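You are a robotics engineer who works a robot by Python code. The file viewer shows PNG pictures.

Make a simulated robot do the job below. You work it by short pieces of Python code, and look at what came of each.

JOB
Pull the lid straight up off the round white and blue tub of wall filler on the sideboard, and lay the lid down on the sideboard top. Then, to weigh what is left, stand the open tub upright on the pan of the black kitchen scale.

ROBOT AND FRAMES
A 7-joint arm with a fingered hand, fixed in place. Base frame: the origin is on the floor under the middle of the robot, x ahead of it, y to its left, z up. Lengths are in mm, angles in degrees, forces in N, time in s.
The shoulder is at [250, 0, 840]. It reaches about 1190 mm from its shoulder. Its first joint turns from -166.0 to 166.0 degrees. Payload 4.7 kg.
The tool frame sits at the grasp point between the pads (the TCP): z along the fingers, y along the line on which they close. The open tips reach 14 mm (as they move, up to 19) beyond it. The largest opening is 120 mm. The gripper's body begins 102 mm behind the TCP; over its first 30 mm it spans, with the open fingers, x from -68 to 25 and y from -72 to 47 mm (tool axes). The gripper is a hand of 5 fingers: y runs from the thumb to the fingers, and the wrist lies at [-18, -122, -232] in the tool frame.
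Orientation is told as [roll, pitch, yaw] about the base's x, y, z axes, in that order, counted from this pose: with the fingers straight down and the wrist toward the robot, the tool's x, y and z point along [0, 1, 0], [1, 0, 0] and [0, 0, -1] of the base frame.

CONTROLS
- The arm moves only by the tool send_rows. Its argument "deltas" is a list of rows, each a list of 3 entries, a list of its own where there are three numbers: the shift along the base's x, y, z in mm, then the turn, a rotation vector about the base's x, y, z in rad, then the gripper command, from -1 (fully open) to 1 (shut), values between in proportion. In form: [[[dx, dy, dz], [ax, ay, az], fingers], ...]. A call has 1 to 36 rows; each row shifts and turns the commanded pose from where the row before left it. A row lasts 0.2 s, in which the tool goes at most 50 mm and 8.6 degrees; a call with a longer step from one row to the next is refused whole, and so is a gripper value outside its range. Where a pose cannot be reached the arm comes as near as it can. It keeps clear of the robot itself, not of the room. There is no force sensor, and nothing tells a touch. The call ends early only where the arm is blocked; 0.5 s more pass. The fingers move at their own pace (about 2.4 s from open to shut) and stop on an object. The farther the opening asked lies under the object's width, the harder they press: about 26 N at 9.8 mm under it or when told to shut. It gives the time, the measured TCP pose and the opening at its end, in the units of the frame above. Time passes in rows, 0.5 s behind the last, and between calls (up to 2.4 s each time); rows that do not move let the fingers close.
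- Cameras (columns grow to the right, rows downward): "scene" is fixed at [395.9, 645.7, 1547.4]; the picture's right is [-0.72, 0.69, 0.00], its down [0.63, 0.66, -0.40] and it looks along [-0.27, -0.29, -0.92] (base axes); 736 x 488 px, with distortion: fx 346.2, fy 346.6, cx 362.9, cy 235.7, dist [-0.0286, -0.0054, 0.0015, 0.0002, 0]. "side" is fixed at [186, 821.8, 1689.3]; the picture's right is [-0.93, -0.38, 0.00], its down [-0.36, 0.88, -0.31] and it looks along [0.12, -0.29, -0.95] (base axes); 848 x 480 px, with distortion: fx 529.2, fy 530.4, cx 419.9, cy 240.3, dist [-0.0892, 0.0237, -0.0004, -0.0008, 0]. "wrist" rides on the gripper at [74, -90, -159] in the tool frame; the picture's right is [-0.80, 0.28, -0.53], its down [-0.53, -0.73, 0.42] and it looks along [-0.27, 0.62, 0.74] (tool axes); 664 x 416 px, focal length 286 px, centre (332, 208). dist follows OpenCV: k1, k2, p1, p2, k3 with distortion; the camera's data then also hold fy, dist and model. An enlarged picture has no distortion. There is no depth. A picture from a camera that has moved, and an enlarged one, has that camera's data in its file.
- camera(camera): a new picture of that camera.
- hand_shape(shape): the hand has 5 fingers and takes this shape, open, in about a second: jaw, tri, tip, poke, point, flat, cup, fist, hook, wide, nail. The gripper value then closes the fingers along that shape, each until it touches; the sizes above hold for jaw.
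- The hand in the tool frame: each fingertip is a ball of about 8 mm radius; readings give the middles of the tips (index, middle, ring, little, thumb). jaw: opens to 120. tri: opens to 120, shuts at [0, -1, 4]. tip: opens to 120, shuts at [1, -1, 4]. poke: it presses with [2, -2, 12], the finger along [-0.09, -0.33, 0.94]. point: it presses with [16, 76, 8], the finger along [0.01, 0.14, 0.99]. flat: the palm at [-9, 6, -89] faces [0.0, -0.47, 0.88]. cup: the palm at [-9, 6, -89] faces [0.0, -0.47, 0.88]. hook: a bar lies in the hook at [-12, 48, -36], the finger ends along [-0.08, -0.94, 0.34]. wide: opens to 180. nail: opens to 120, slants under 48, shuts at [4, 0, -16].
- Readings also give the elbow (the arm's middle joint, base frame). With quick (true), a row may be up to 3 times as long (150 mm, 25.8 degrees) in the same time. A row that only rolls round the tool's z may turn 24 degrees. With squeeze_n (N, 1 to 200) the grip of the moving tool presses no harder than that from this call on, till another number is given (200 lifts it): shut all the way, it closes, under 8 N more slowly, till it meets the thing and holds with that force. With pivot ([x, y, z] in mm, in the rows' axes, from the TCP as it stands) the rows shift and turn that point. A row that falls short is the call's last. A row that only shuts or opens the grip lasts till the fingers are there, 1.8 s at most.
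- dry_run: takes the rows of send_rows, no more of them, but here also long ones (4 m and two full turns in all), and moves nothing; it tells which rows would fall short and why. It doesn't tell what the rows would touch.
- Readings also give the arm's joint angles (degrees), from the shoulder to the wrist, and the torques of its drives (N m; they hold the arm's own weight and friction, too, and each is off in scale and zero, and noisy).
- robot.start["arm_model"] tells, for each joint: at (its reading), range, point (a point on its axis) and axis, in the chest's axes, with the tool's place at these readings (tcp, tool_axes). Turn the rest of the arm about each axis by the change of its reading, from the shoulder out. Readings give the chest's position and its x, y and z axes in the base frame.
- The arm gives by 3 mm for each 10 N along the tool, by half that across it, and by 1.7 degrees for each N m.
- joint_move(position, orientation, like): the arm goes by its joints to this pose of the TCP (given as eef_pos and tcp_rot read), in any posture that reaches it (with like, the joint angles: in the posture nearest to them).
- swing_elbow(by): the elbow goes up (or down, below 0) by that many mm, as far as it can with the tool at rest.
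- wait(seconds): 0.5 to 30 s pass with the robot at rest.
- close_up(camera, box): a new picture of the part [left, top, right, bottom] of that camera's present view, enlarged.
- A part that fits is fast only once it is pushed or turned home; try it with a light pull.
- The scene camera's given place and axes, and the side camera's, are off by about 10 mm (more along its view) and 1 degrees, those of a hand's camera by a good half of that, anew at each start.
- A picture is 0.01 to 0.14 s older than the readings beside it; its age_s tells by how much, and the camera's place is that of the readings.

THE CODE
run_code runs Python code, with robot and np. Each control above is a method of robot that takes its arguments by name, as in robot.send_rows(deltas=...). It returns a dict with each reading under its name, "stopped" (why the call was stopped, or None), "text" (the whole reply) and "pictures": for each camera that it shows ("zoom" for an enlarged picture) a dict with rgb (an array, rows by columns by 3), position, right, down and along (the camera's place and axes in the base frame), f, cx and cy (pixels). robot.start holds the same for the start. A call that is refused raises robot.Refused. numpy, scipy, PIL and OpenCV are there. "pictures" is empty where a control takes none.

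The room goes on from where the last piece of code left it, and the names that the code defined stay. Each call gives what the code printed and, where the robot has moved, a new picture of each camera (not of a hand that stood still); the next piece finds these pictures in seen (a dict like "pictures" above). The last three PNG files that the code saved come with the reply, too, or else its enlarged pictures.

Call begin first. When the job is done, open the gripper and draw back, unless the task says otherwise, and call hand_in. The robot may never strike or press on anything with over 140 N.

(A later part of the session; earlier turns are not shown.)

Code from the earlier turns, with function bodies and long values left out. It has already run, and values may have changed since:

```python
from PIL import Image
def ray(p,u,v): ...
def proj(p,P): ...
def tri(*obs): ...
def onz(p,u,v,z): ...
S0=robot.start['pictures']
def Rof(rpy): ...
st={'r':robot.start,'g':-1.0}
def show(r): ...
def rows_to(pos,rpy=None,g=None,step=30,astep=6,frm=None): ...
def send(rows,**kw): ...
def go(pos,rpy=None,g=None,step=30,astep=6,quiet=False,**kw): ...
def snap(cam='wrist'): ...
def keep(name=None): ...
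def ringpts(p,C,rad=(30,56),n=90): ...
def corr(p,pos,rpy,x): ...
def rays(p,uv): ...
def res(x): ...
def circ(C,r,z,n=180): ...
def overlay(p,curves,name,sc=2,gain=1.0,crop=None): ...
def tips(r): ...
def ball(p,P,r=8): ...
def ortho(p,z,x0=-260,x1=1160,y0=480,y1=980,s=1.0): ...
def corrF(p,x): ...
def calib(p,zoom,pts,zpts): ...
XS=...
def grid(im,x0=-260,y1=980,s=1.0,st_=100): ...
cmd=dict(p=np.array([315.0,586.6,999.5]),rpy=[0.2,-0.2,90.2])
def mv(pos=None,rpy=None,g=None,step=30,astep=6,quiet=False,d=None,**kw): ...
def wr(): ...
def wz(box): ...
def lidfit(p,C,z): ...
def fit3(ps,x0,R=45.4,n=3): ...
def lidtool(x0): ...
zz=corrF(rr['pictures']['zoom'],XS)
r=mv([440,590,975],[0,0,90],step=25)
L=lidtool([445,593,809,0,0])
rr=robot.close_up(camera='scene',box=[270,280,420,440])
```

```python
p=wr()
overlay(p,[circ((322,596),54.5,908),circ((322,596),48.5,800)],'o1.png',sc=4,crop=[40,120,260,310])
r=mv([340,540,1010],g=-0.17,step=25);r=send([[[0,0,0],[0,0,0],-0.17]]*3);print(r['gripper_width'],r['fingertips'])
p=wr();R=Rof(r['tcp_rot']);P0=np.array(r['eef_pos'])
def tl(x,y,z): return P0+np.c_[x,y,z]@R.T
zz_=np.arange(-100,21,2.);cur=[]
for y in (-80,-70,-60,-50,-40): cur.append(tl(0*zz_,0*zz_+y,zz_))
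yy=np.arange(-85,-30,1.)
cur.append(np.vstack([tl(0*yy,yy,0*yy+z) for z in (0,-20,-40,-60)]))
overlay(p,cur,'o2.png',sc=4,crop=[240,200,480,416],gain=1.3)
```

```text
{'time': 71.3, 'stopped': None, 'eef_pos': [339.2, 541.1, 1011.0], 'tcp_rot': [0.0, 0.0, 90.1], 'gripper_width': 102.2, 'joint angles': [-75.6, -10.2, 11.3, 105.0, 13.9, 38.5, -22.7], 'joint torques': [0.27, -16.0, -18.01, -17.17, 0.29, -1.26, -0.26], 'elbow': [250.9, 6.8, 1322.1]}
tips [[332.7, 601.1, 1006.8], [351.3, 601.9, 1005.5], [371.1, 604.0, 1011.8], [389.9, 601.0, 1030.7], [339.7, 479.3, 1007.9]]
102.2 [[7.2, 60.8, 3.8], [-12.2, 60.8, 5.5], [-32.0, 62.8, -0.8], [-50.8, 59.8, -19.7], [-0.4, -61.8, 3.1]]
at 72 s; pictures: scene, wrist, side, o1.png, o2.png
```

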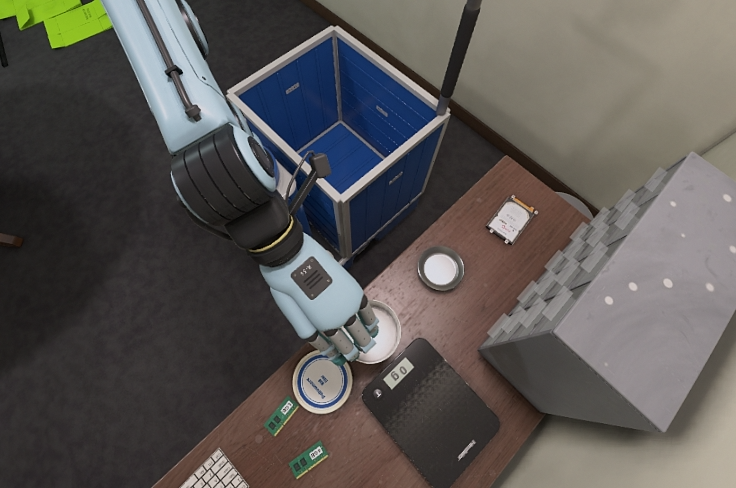

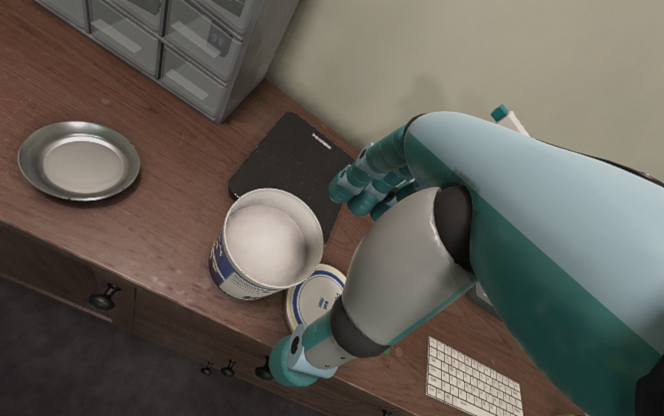

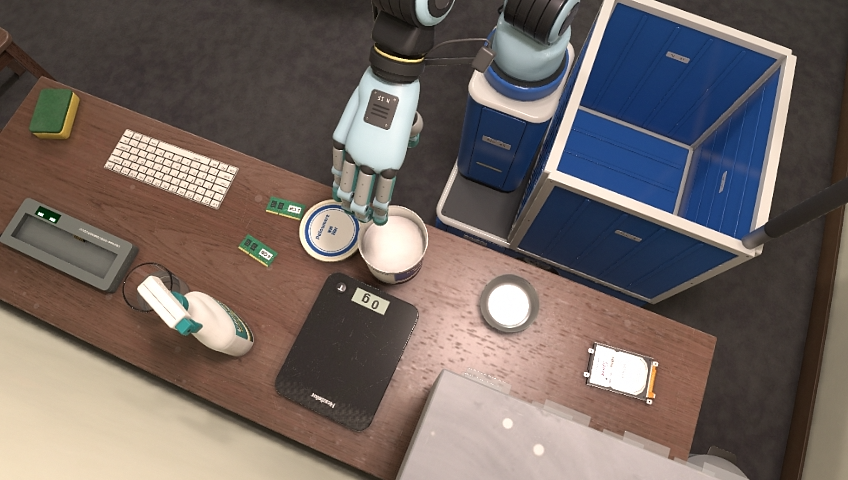

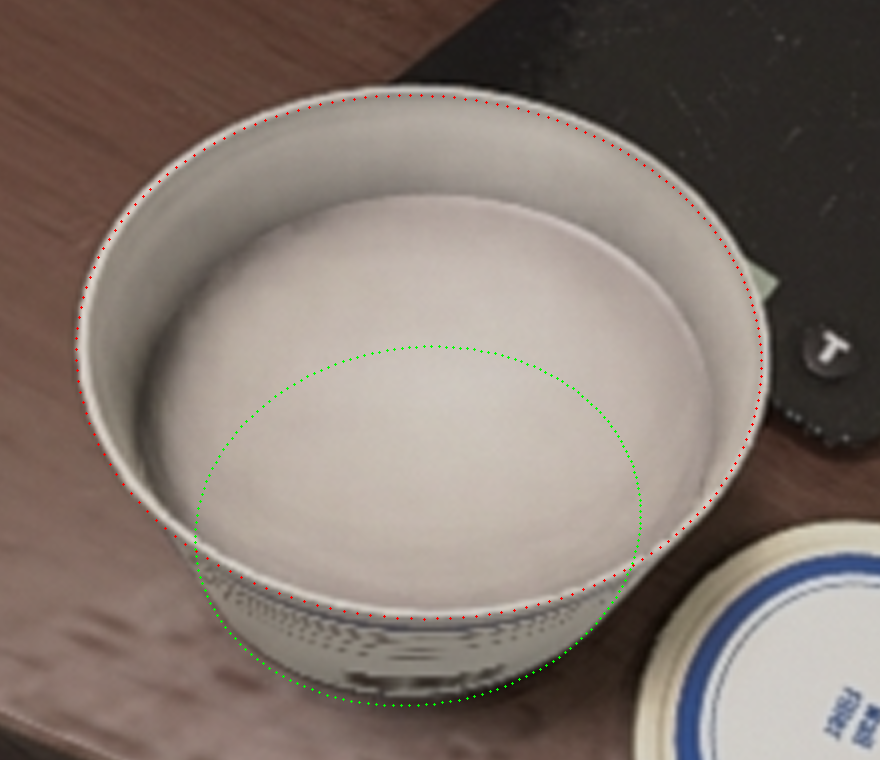

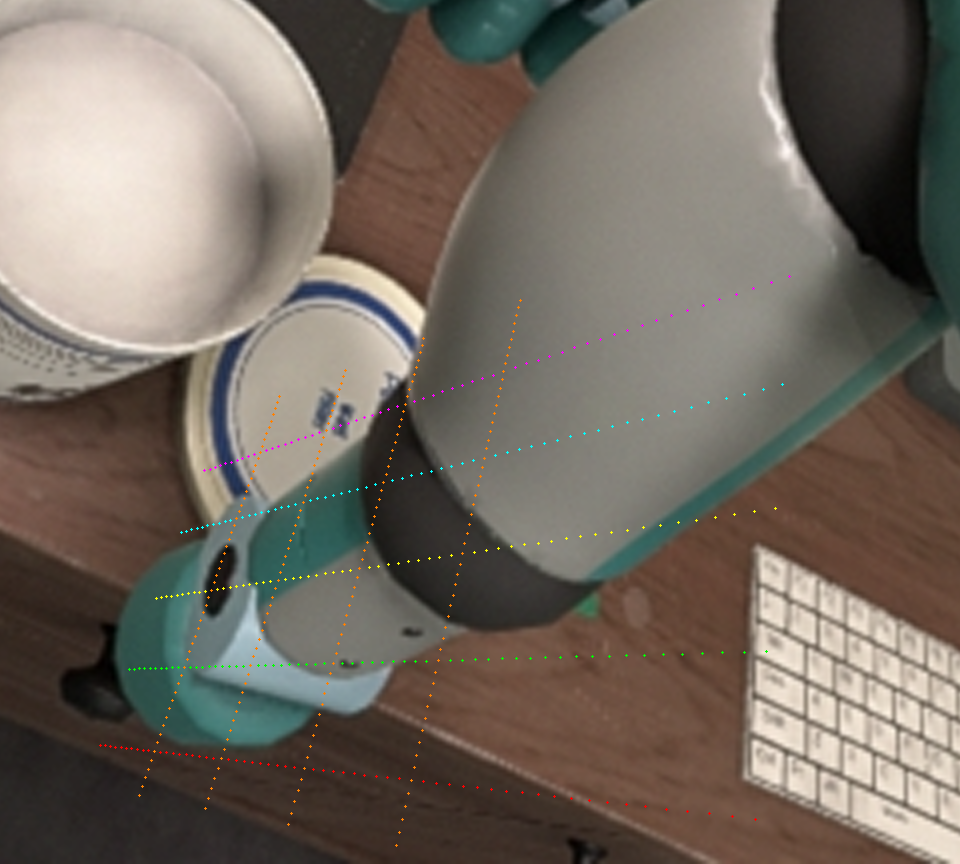

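```python
r=mv([317.5,597,950],[0,0,90],g=-0.5,step=20)
p=wr();overlay(p,[circ((322.3,596.8),54.5,908)],'o1.png',sc=3,crop=[150,120,420,416])
r=mv([317.5,597,894],step=7)
p=wr();overlay(p,[circ((322.3,596.8),54.5,908)],'o2.png',sc=3,crop=[150,120,420,416])
z=robot.close_up(camera='side',box=[330,200,450,300])['pictures']['zoom'];Image.fromarray(z['rgb']).save('o3.png')
```

```text
{'time': 73.6, 'stopped': None, 'eef_pos': [317.2, 598.3, 950.6], 'tcp_rot': [0.0, 0.2, 90.1], 'gripper_width': 134.2, 'joint angles': [-79.8, -4.0, 14.3, 103.0, 12.2, 30.8, -18.8], 'joint torques': [0.27, -20.52, -19.54, -16.65, 0.26, -1.42, -0.17], 'elbow': [264.0, 69.1, 1316.5]}
tips [[310.3, 674.3, 950.6], [330.5, 674.8, 948.8], [349.9, 674.2, 954.5], [368.3, 672.6, 977.7], [317.7, 522.8, 952.9]]
{'time': 75.7, 'stopped': None, 'eef_pos': [316.7, 596.9, 893.7], 'tcp_rot': [0.1, 0.2, 90.1], 'gripper_width': 134.2, 'joint angles': [-79.9, -3.4, 17.9, 105.8, 15.4, 24.0, -22.4], 'joint torques': [0.64, -20.61, -20.24, -15.74, 0.14, -1.36, -0.28], 'elbow': [263.7, 86.3, 1308.7]}
tips [[309.8, 672.9, 893.7], [330.0, 673.4, 891.9], [349.4, 672.8, 897.6], [367.8, 671.2, 920.8], [317.2, 521.4, 896.0]]
at 76 s; pictures: scene, wrist, side, o1.png, o2.png, o3.png
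```

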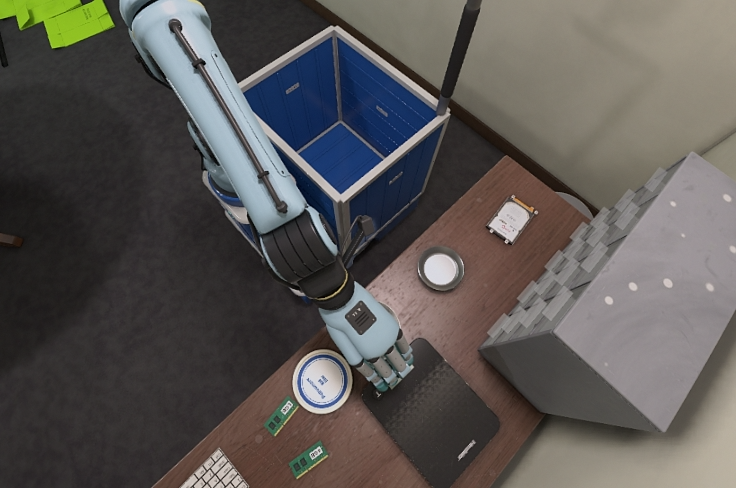

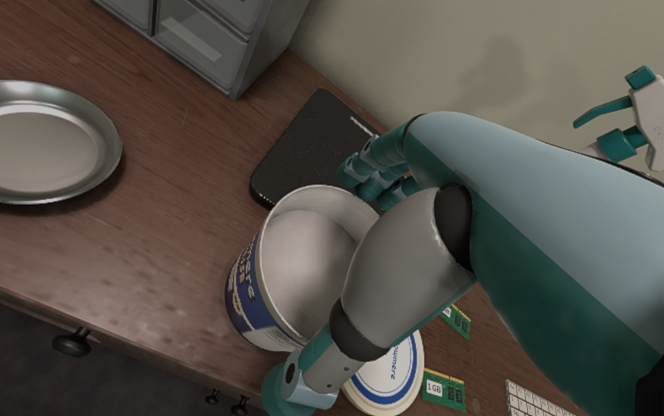

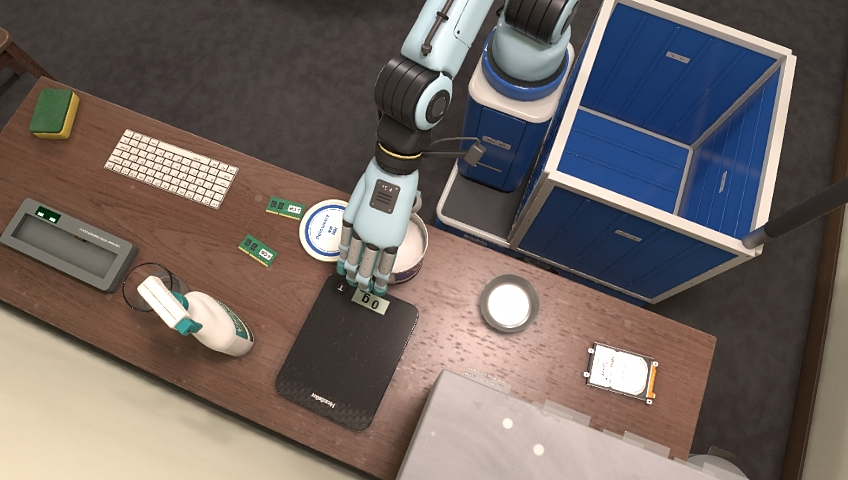

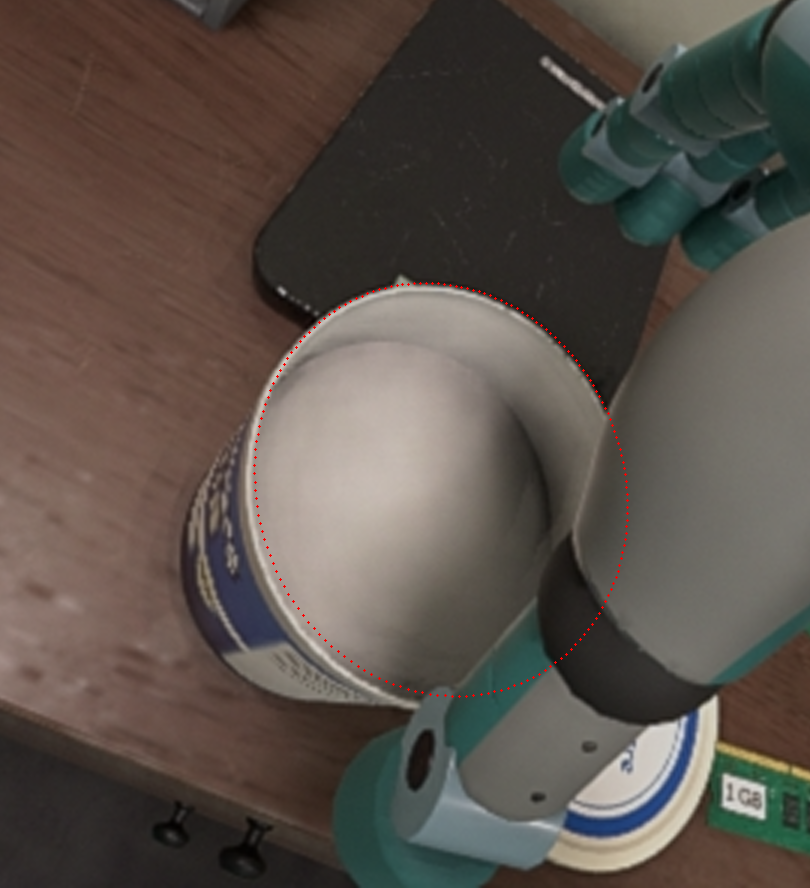

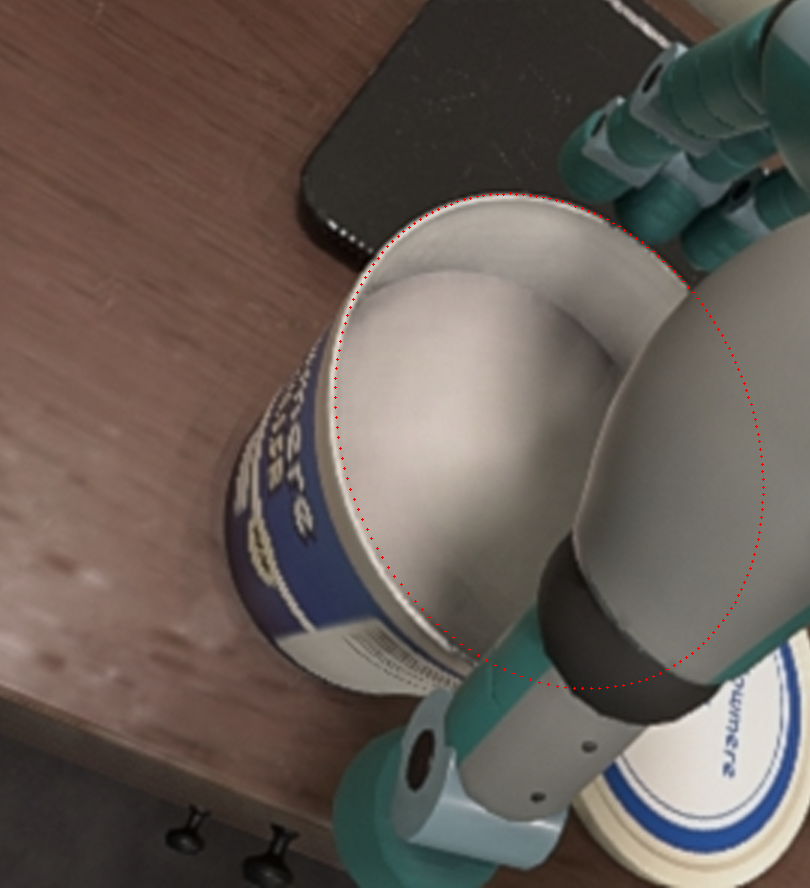

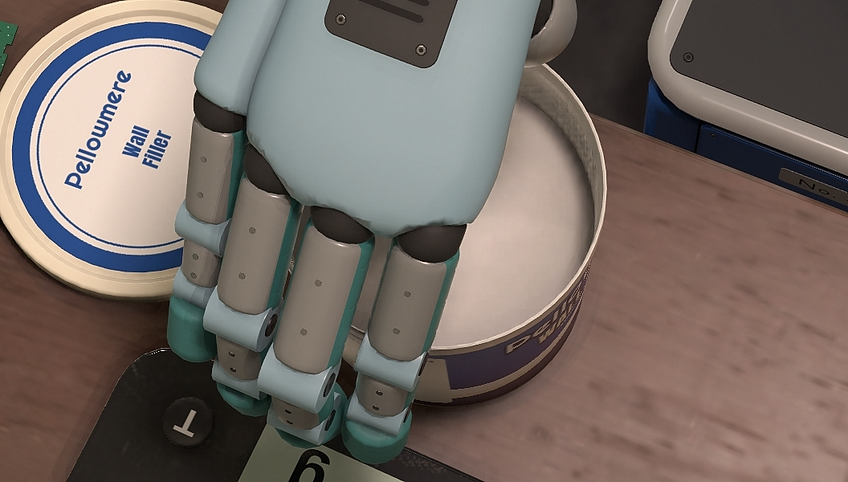

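```python
r=mv(d=[-0.5,-0.6,0],quiet=True)
r=send([[[0,0,0],[0,0,0],1]]*4,squeeze_n=7);show(r);print(r['fingertips'])
r=send([[[0,0,0],[0,0,0],1]]*4,squeeze_n=26);show(r);print(r['fingertips'])
pg0=wz([220,150,420,410]);Image.fromarray(pg0['rgb']).save('o1.png')
r=mv(d=[0,0,7],step=1.5,g=1);print(r['fingertips'])
pg1=wz([220,150,420,410]);Image.fromarray(pg1['rgb']).save('o2.png')
z=robot.close_up(camera='side',box=[330,200,450,300])['pictures']['zoom'];Image.fromarray(z['rgb']).save('o3.png')
```

```text
{'time': 79.1, 'stopped': None, 'eef_pos': [316.8, 596.3, 895.1], 'tcp_rot': [0.1, -0.1, 90.1], 'gripper_width': 103.1, 'joint angles': [-79.8, -3.6, 18.0, 106.0, 15.6, 23.8, -22.5], 'joint torques': [0.63, -21.19, -20.19, -16.17, 0.14, -1.5, -0.18], 'elbow': [264.4, 83.9, 1309.3]}
[[6.9, 57.4, 5.2], [-13.4, 57.8, 3.8], [-33.3, 51.8, -0.5], [-50.8, 59.1, -17.3], [-0.1, -63.8, 3.8]]
{'time': 80.0, 'stopped': None, 'eef_pos': [316.8, 596.3, 894.9], 'tcp_rot': [0.1, -0.4, 90.1], 'gripper_width': 101.2, 'joint angles': [-79.8, -3.7, 18.1, 106.1, 15.9, 23.5, -22.8], 'joint torques': [0.25, -22.02, -19.9, -16.65, 0.09, -1.65, -0.18], 'elbow': [264.4, 83.9, 1309.3]}
[[6.9, 57.4, 5.2], [-13.6, 56.7, 4.7], [-33.3, 51.8, -0.5], [-50.2, 54.3, -16.4], [0.1, -60.5, 4.5]]
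{'time': 81.7, 'stopped': None, 'eef_pos': [317.2, 596.4, 899.5], 'tcp_rot': [0.0, 0.2, 90.2], 'gripper_width': 101.5, 'joint angles': [-79.8, -3.6, 17.7, 105.7, 15.3, 24.5, -22.2], 'joint torques': [0.22, -26.31, -24.75, -20.23, 0.39, -2.0, -0.18], 'elbow': [265.3, 83.2, 1309.0]}
tips [[310.1, 653.8, 894.1], [331.1, 654.5, 893.9], [350.3, 648.3, 899.8], [367.2, 650.9, 915.7], [318.1, 536.8, 896.4]]
[[6.9, 57.4, 5.2], [-14.1, 58.1, 5.4], [-33.3, 51.8, -0.5], [-50.2, 54.3, -16.4], [-0.7, -59.6, 3.3]]
at 82 s; pictures: scene, wrist, side, o1.png, o2.png, o3.png
```

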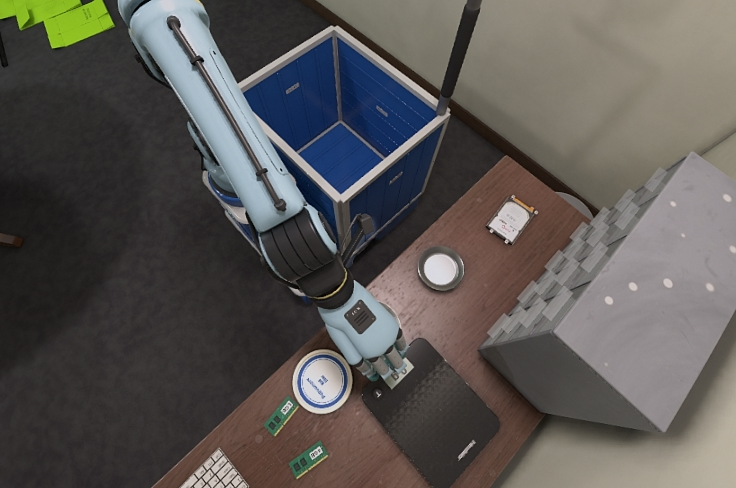

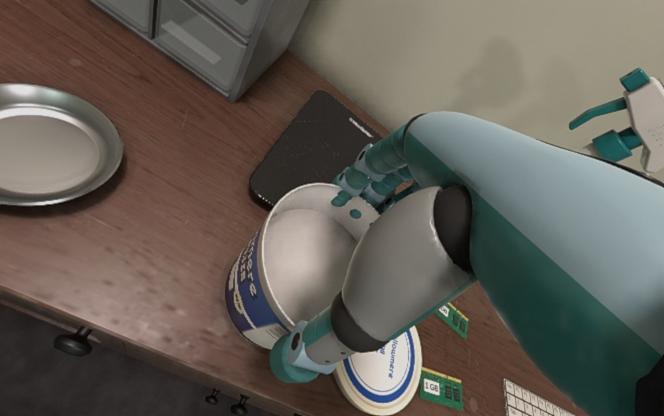

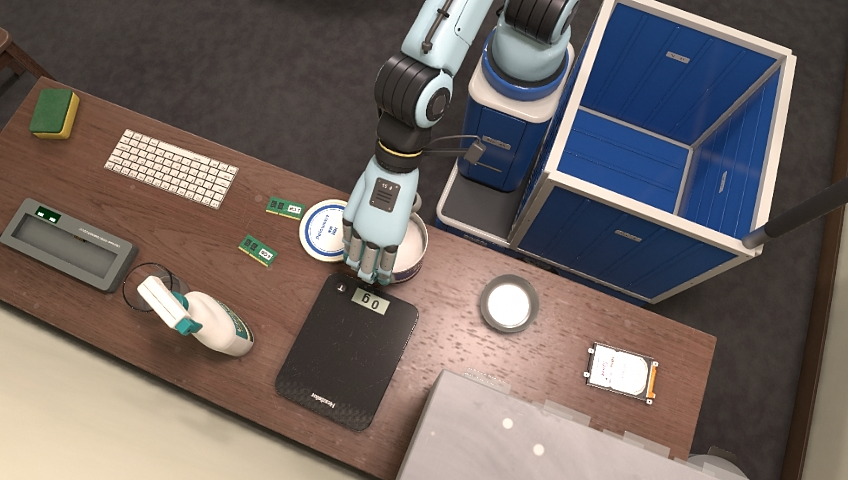

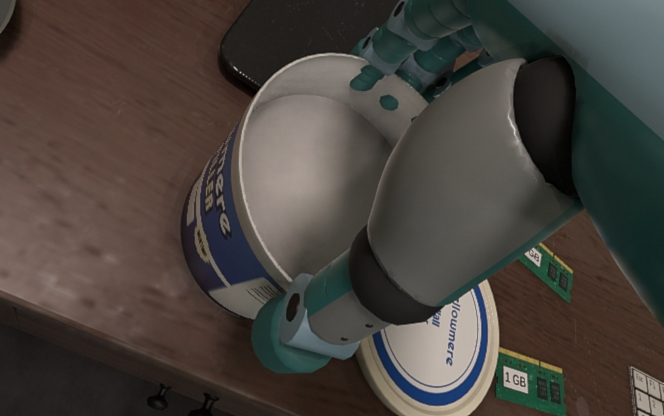

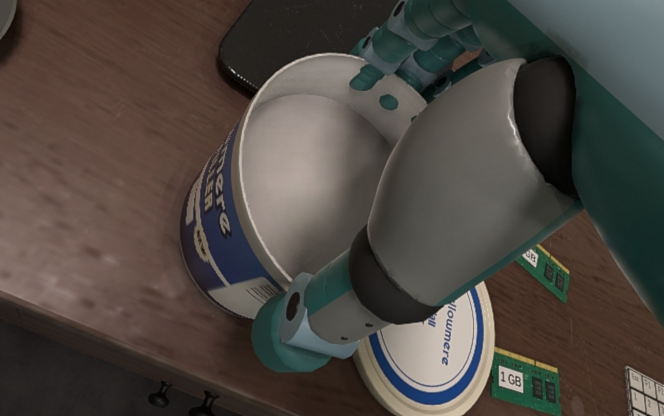

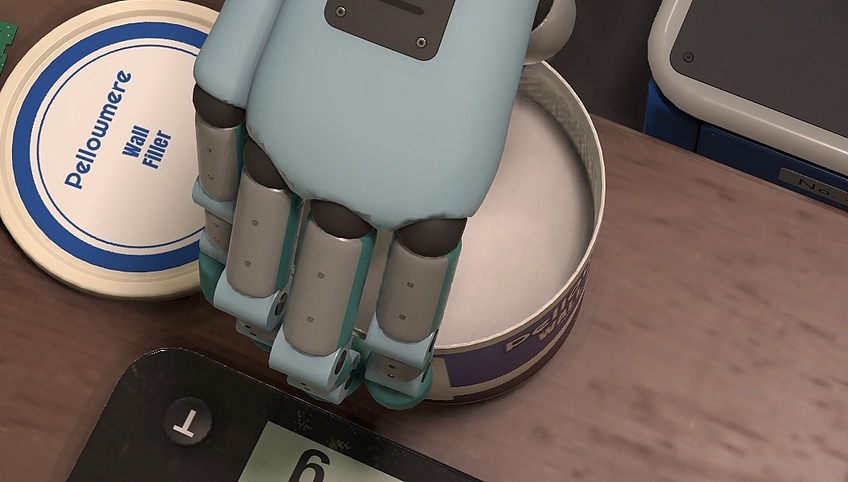

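```python
r=mv(d=[0,0,34],step=4,g=1);print(r['fingertips'])
pg2=wz([220,150,420,410]);Image.fromarray(pg2['rgb']).save('o2.png')
r=robot.wait(seconds=1.5);st['r']=r;show(r)
pg3=wz([220,150,420,410]);Image.fromarray(pg3['rgb']).save('o3.png')
print(robot.dry_run(deltas=rows_to([327,785,935],frm=(cmd['p'],cmd['rpy'])))['text'])
```

```text
{'time': 83.9, 'stopped': None, 'eef_pos': [316.0, 597.6, 936.3], 'tcp_rot': [0.0, 0.1, 90.1], 'gripper_width': 101.1, 'joint angles': [-79.9, -4.1, 15.5, 103.7, 12.9, 28.9, -19.6], 'joint torques': [0.28, -25.14, -24.72, -20.88, 0.27, -2.02, -0.1], 'elbow': [264.2, 71.5, 1314.8]}
tips [[309.0, 655.0, 931.0], [330.0, 655.7, 930.8], [348.5, 649.5, 936.0], [366.1, 652.0, 952.6], [316.8, 538.0, 933.1]]
[[6.9, 57.4, 5.2], [-14.1, 58.1, 5.4], [-32.6, 51.8, 0.2], [-50.2, 54.3, -16.4], [-0.7, -59.6, 3.3]]
{'time': 85.4, 'stopped': None, 'eef_pos': [316.0, 597.7, 936.3], 'tcp_rot': [0.0, 0.1, 90.1], 'gripper_width': 101.1, 'joint angles': [-79.9, -4.1, 15.5, 103.7, 12.9, 28.9, -19.6], 'joint torques': [0.51, -25.37, -24.6, -20.58, 0.38, -2.18, -0.09], 'elbow': [260.8, 71.9, 1313.9]}
every row is in reach
fingertips at the last pose, as now bent (base frame): [[319.0, 842.0, 931.0], [339.0, 843.0, 931.0], [359.0, 837.0, 935.0], [376.0, 839.0, 952.0], [326.0, 725.0, 932.0]]
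at 85 s; pictures: scene, wrist, side, o2.png, o3.png
```

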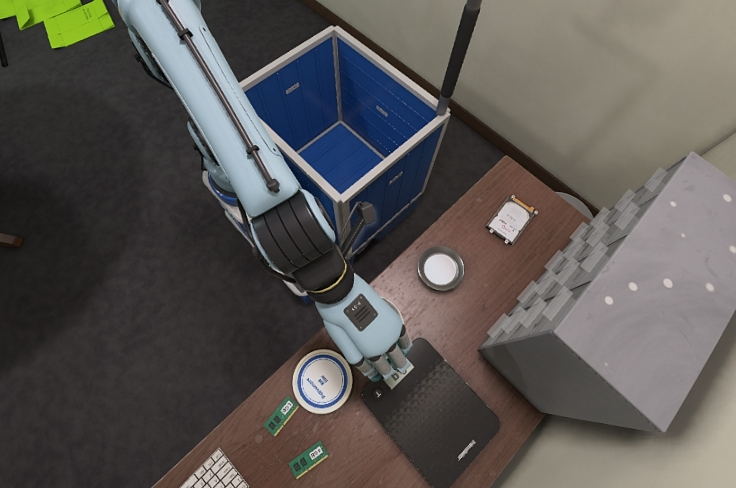

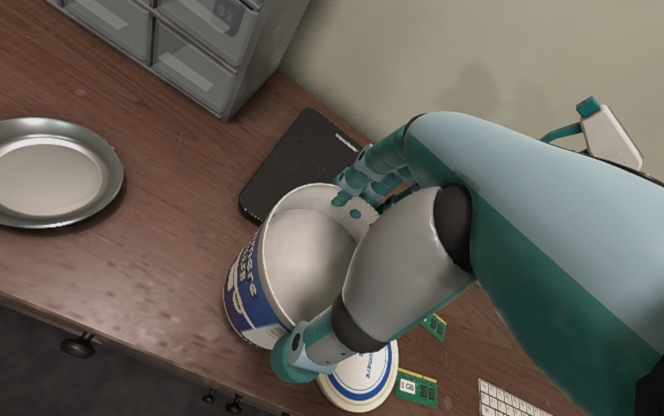

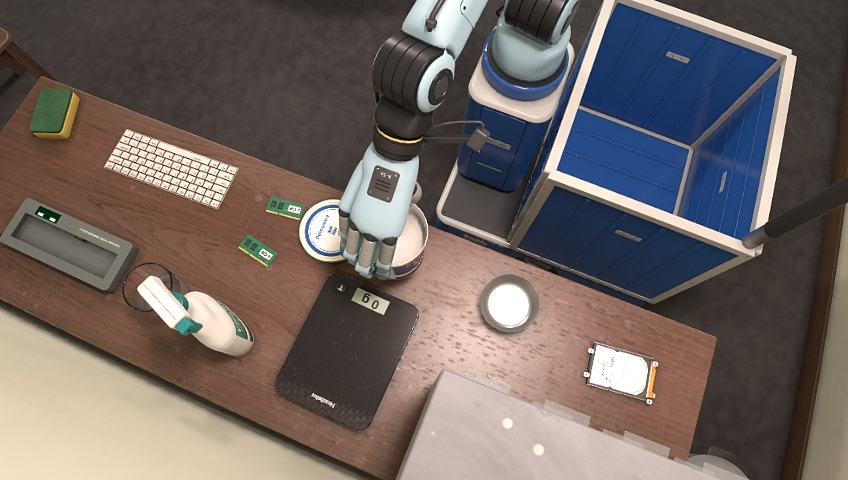

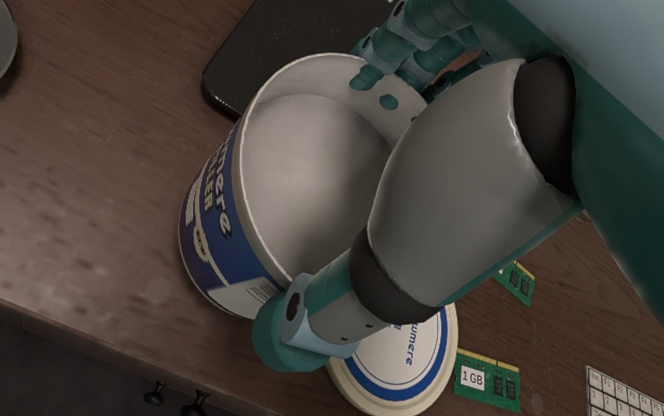

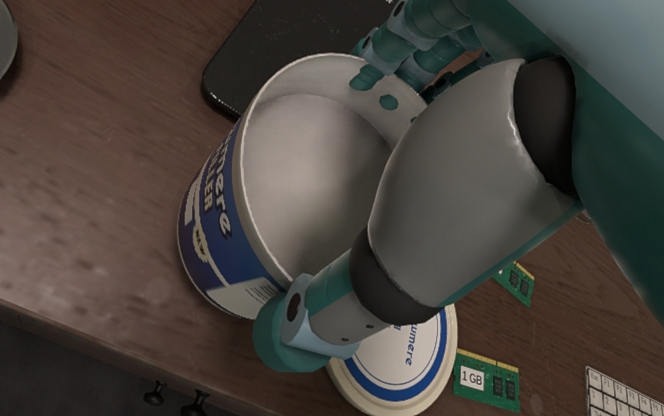

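```python
d=np.array([326.5,782.5,937])-cmd['p'];s_=(1-np.cos(np.linspace(0,np.pi,19)))/2
r=send([[(d*w).tolist(),[0,0,0],1] for w in np.diff(s_)]);cmd['p']=cmd['p']+d;show(r)
r=mv([326.5,782.5,919],step=3)
pg4=wz([220,150,420,410]);Image.fromarray(pg4['rgb']).save('o2.png')
z=corrF(robot.close_up(camera='side',box=[260,260,440,440])['pictures']['zoom'],XS)
overlay(z,[circ((332,783),54.5,932),circ((332,783),48.5,824)],'o3.png',sc=1)
```

```text
{'time': 89.5, 'stopped': None, 'eef_pos': [326.5, 783.9, 937.6], 'tcp_rot': [-0.2, -0.1, 90.2], 'gripper_width': 101.7, 'joint angles': [-82.0, 19.6, 10.7, 77.0, 8.2, 36.0, -13.3], 'joint torques': [0.23, -41.39, -29.43, -20.85, 0.39, -2.27, -0.18], 'elbow': [282.4, 241.0, 1260.0]}
{'time': 91.2, 'stopped': None, 'eef_pos': [324.7, 782.5, 920.3], 'tcp_rot': [-0.2, -0.1, 90.1], 'gripper_width': 101.7, 'joint angles': [-82.0, 19.5, 11.8, 78.2, 8.6, 34.0, -13.8], 'joint torques': [0.23, -40.48, -29.7, -21.19, 0.39, -2.38, -0.14], 'elbow': [284.2, 244.0, 1258.0]}
tips [[317.6, 838.2, 915.9], [338.6, 839.7, 915.6], [357.2, 834.4, 920.3], [374.7, 836.9, 937.0], [325.4, 721.6, 915.8]]
at 91 s; pictures: scene, wrist, side, o2.png, o3.png
```

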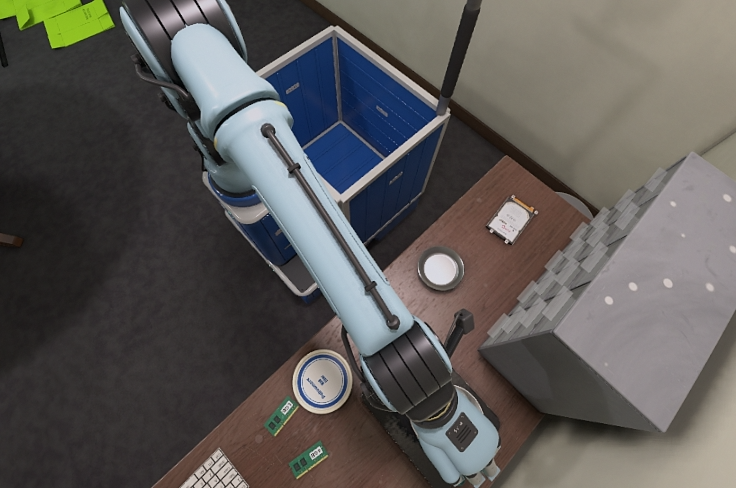

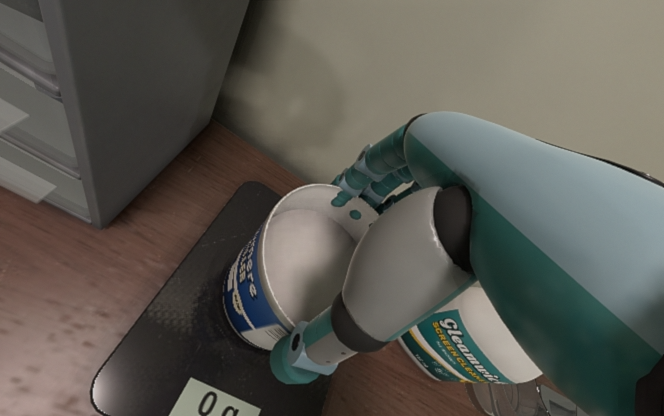

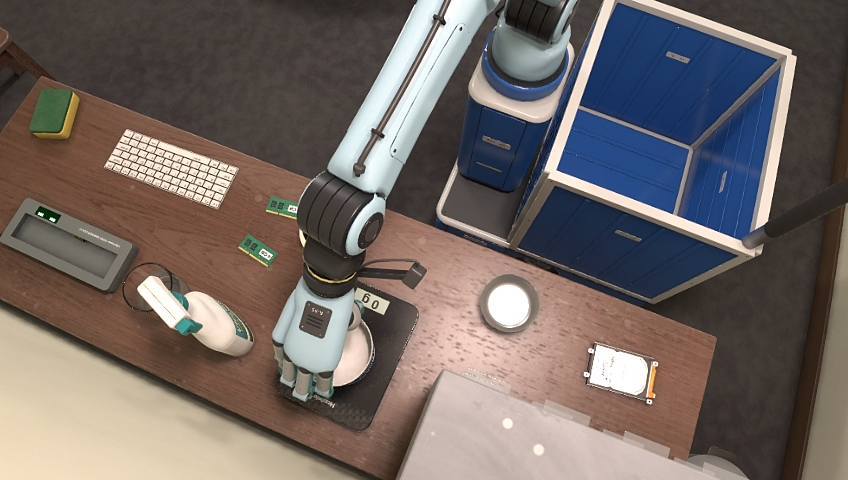

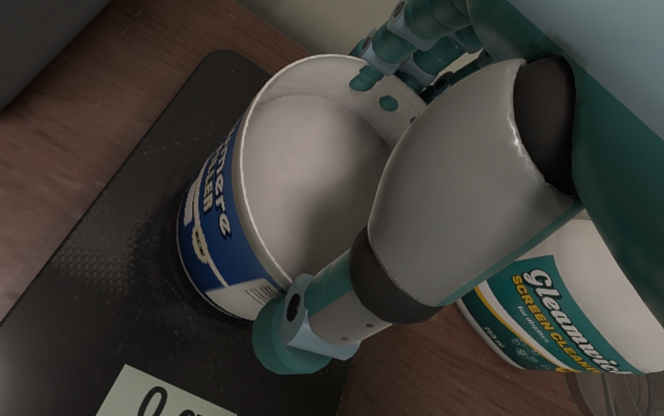

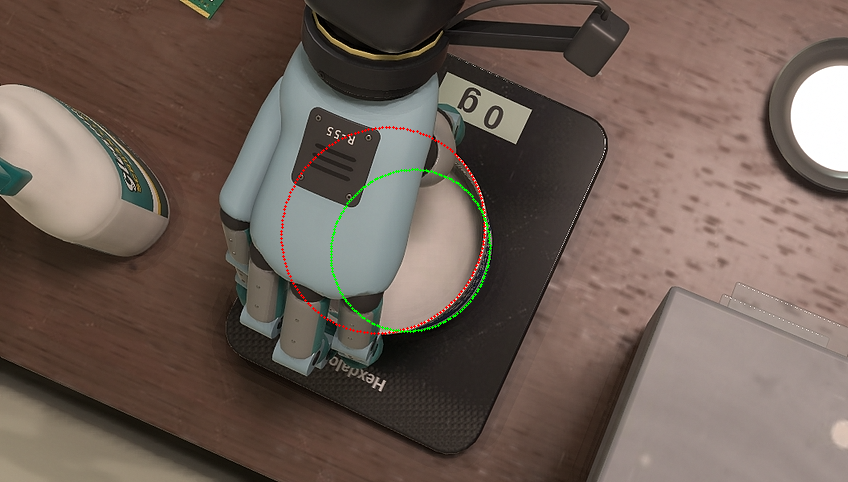

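```python
for i in range(7):
    r=mv(d=[0,0,-1.6],quiet=True);print(cmd['p'],r['eef_pos'],r['joint torques'],r['gripper_width'])
    if r['joint torques'][3]>-17.8: break
z=robot.close_up(camera='side',box=[300,270,420,400])
```

```text
[326.5 782.5 917.4] [326.3, 783.3, 919.2] [0.37, -40.18, -29.16, -21.31, 0.4, -2.23, -0.14] 101.7
[326.5 782.5 915.8] [325.6, 783.1, 915.6] [0.7, -41.21, -29.99, -21.17, 0.32, -2.23, -0.11] 102.3
[326.5 782.5 914.2] [325.7, 783.7, 914.5] [0.15, -41.65, -29.74, -21.1, 0.25, -2.32, -0.1] 102.3
[326.5 782.5 912.6] [325.7, 783.3, 913.4] [0.65, -40.51, -29.21, -21.06, 0.38, -2.22, -0.16] 102.3
[326.5 782.5 911. ] [325.8, 783.6, 913.2] [0.08, -39.0, -28.57, -20.63, 0.17, -2.18, -0.15] 102.3
[326.5 782.5 909.4] [326.1, 781.8, 913.2] [1.19, -36.9, -26.17, -18.64, 0.13, -1.5, -0.13] 102.3
[326.5 782.5 907.8] [326.1, 781.8, 913.0] [1.06, -34.64, -24.82, -17.74, -0.09, -1.59, -0.12] 102.4
at 95 s; pictures: scene, wrist, side, 155_zoom.png
```

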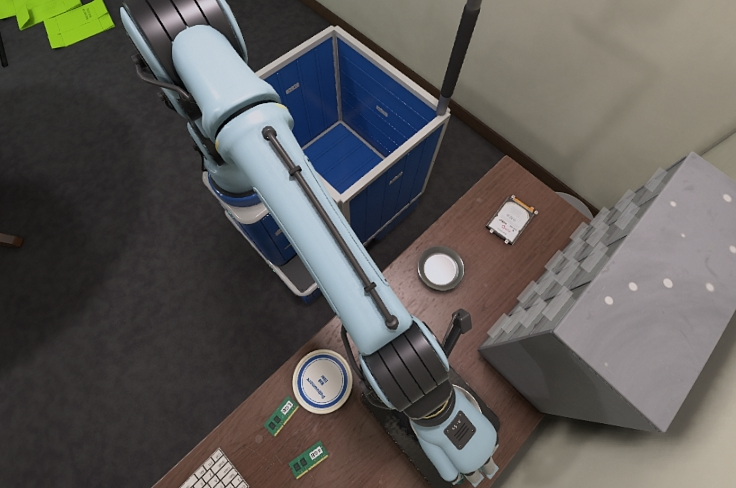

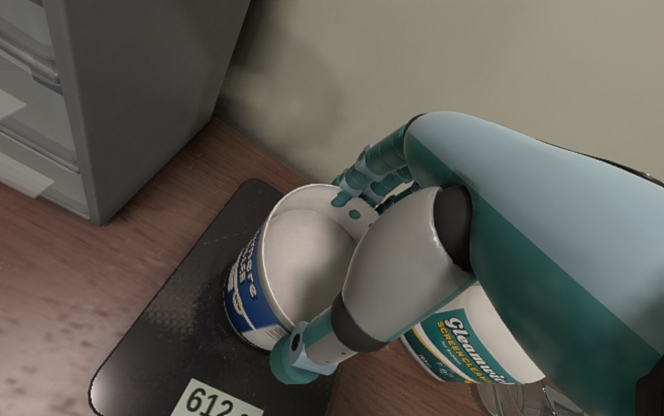

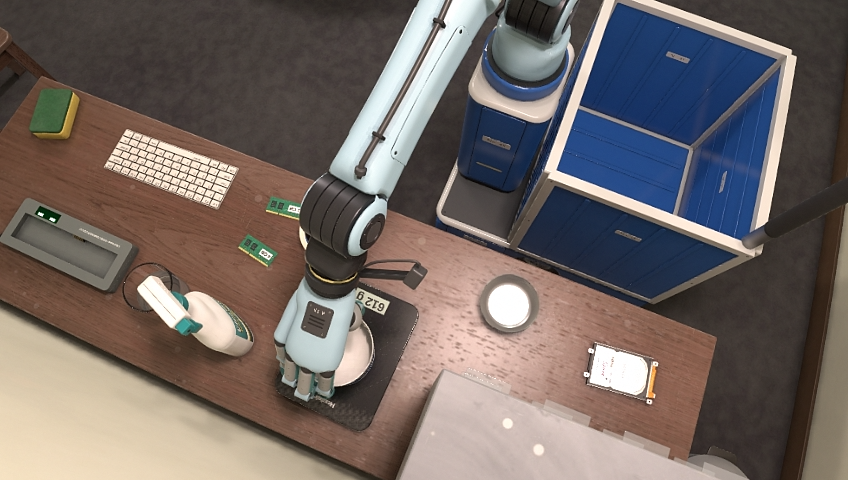

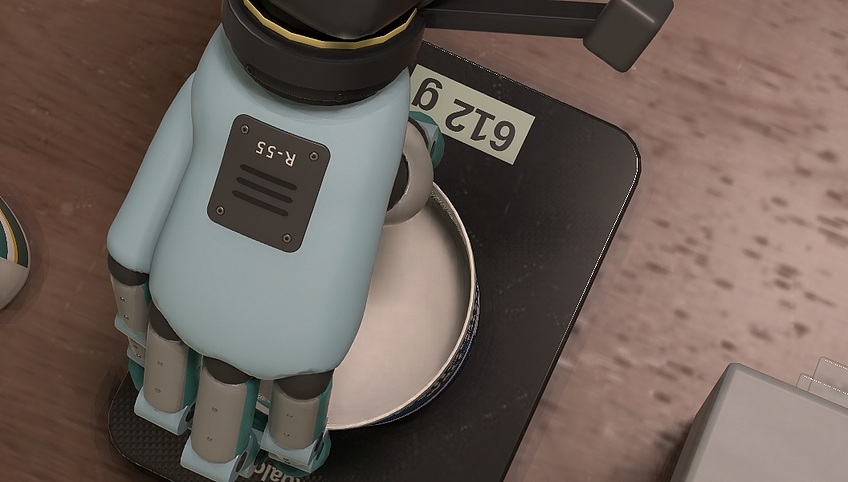

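```python
r=send([[[0,0,0],[0,0,0],g] for g in (-0.08,-0.15,-0.22,-0.3,-0.42,-0.55,-0.55)]);show(r);print(r['fingertips'])
p=wr();overlay(p,[circ((332,783),54.5,926)],'o1.png',sc=3,crop=[150,120,420,416])
```

```text
{'time': 97.9, 'stopped': None, 'eef_pos': [326.7, 783.2, 909.1], 'tcp_rot': [-0.3, 0.2, 90.2], 'gripper_width': 139.3, 'joint angles': [-82.0, 19.7, 12.2, 78.5, 8.4, 33.2, -13.8], 'joint torques': [0.2, -34.43, -24.6, -17.25, 0.11, -1.42, -0.2], 'elbow': [283.5, 247.3, 1253.9]}
[[6.4, 77.5, -2.0], [-12.7, 78.9, -1.4], [-32.8, 78.7, -5.9], [-51.5, 76.4, -28.8], [0.6, -78.9, -4.1]]
at 98 s; pictures: scene, wrist, side, o1.png
```

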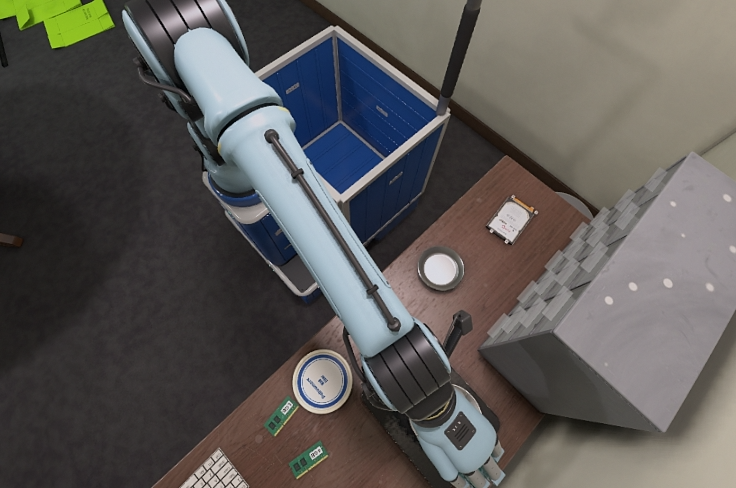

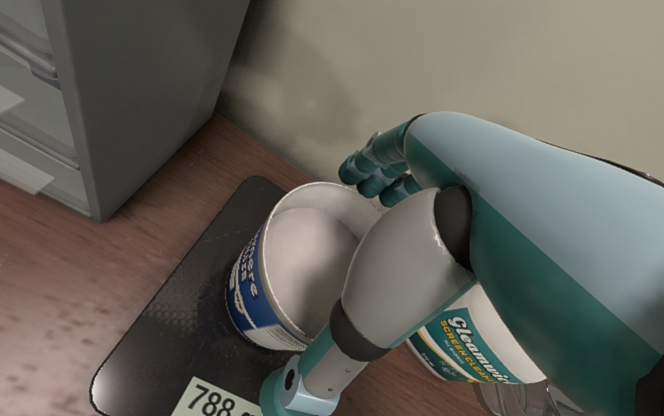

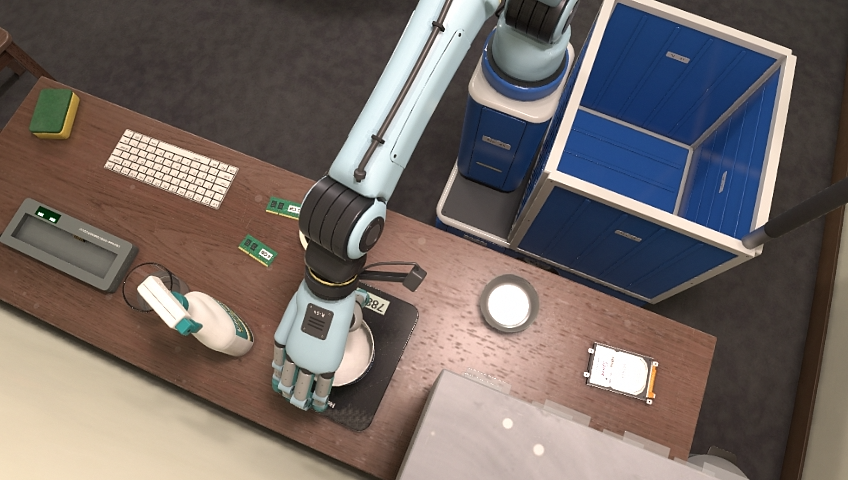

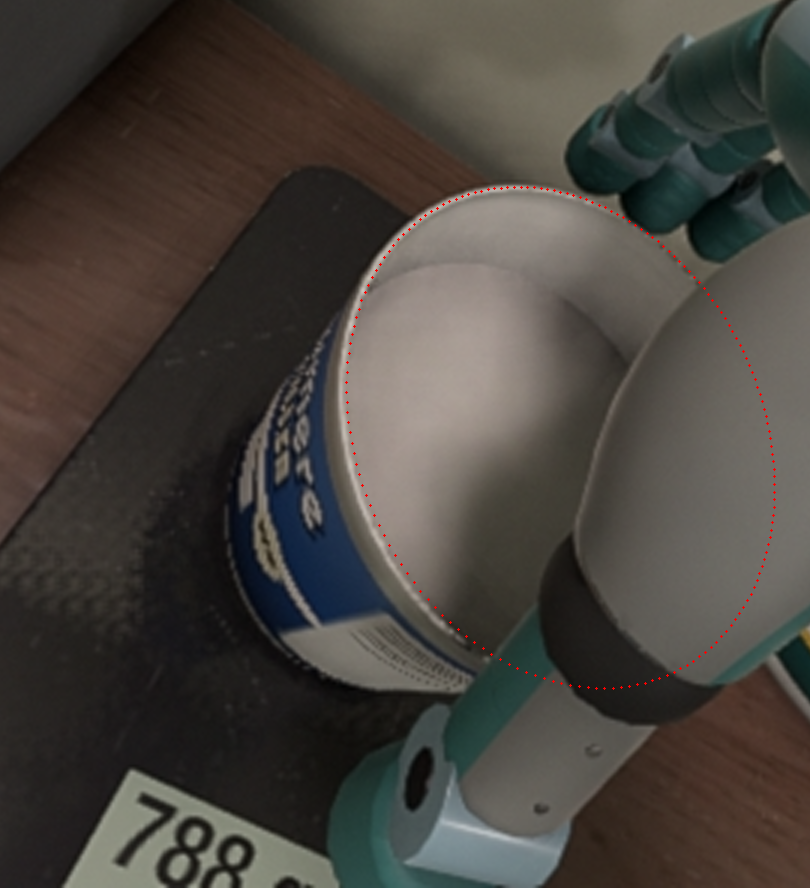

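```python
r=mv(d=[0,0,30],step=6,quiet=True)
r=mv([326.5,782.5,1010],step=18,quiet=True)
r=mv([335,600,1050],step=30,quiet=True)
pwf=snap();Image.fromarray(pwf['rgb']).save('o1.png')
r=mv([335,400,1075],g=-1,step=30)
r=robot.wait(seconds=2);st['r']=r
z=robot.close_up(camera='side',box=[220,180,460,440])['pictures']['zoom'];Image.fromarray(z['rgb']).save('o2.png')
now=snap('side')
Image.fromarray(np.clip(np.abs(now['rgb'].astype(int)-S0['side']['rgb'].astype(int))*3,0,255).astype(np.uint8)).save('o3.png')
```

```text
{'time': 105.1, 'stopped': None, 'eef_pos': [333.8, 399.6, 1077.1], 'tcp_rot': [-0.3, -0.1, 90.1], 'gripper_width': 179.0, 'joint angles': [-69.8, -26.6, 9.9, 111.7, 15.3, 50.9, -26.5], 'joint torques': [-0.22, -5.0, -13.41, -18.08, 0.36, -1.32, -0.19], 'elbow': [204.5, -129.2, 1304.1]}
tips [[326.5, 497.8, 1096.4], [347.4, 497.6, 1096.5], [365.5, 498.5, 1101.0], [387.6, 492.5, 1122.0], [333.7, 300.3, 1096.5]]
at 107 s; pictures: scene, wrist, side, o1.png, o2.png, o3.png
```

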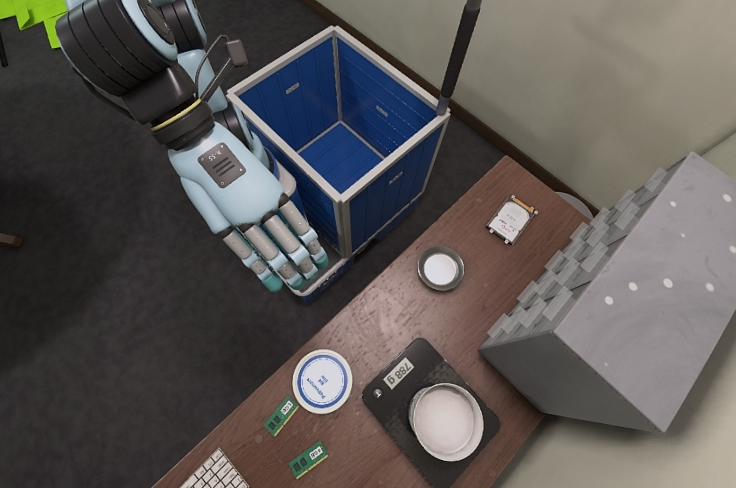

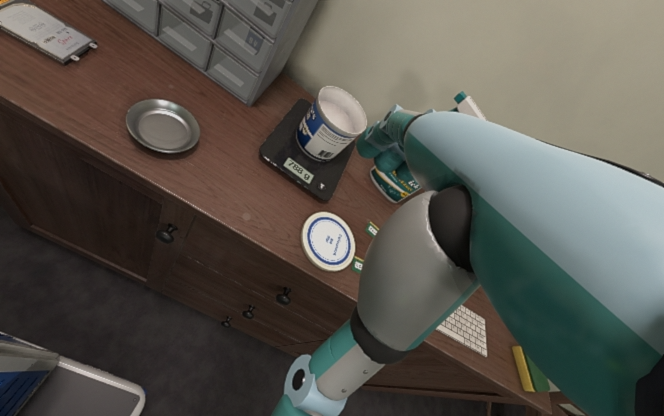

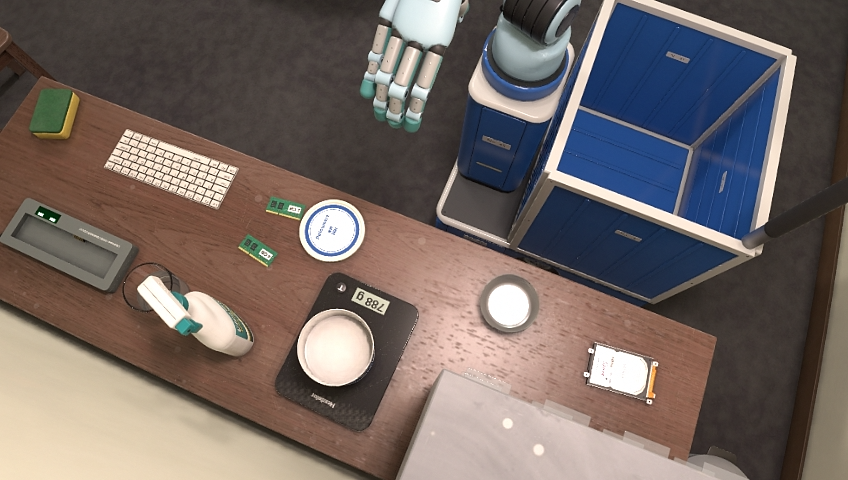

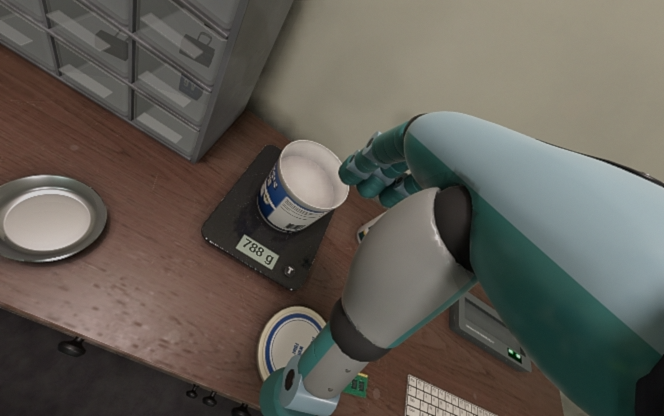

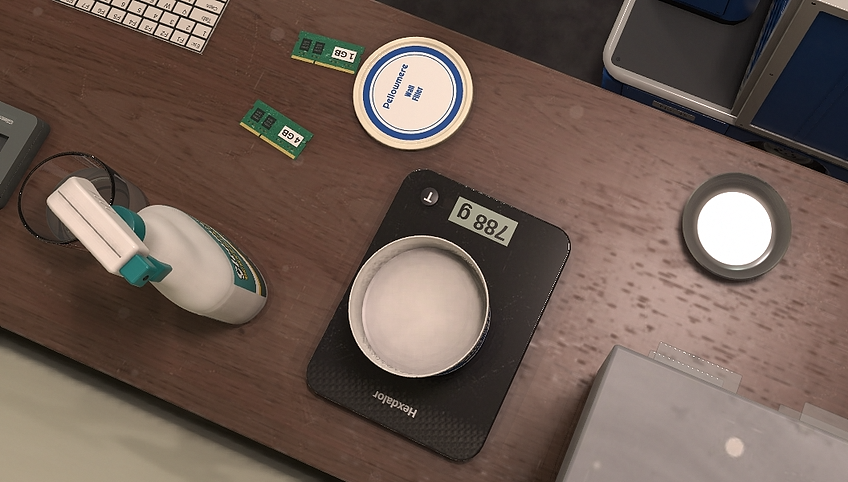

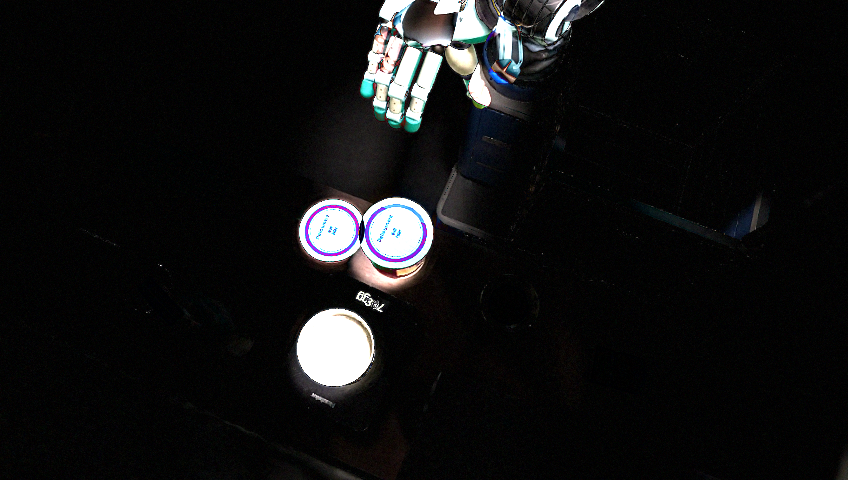

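Request:
hand_in()

```text
Handed in.
```

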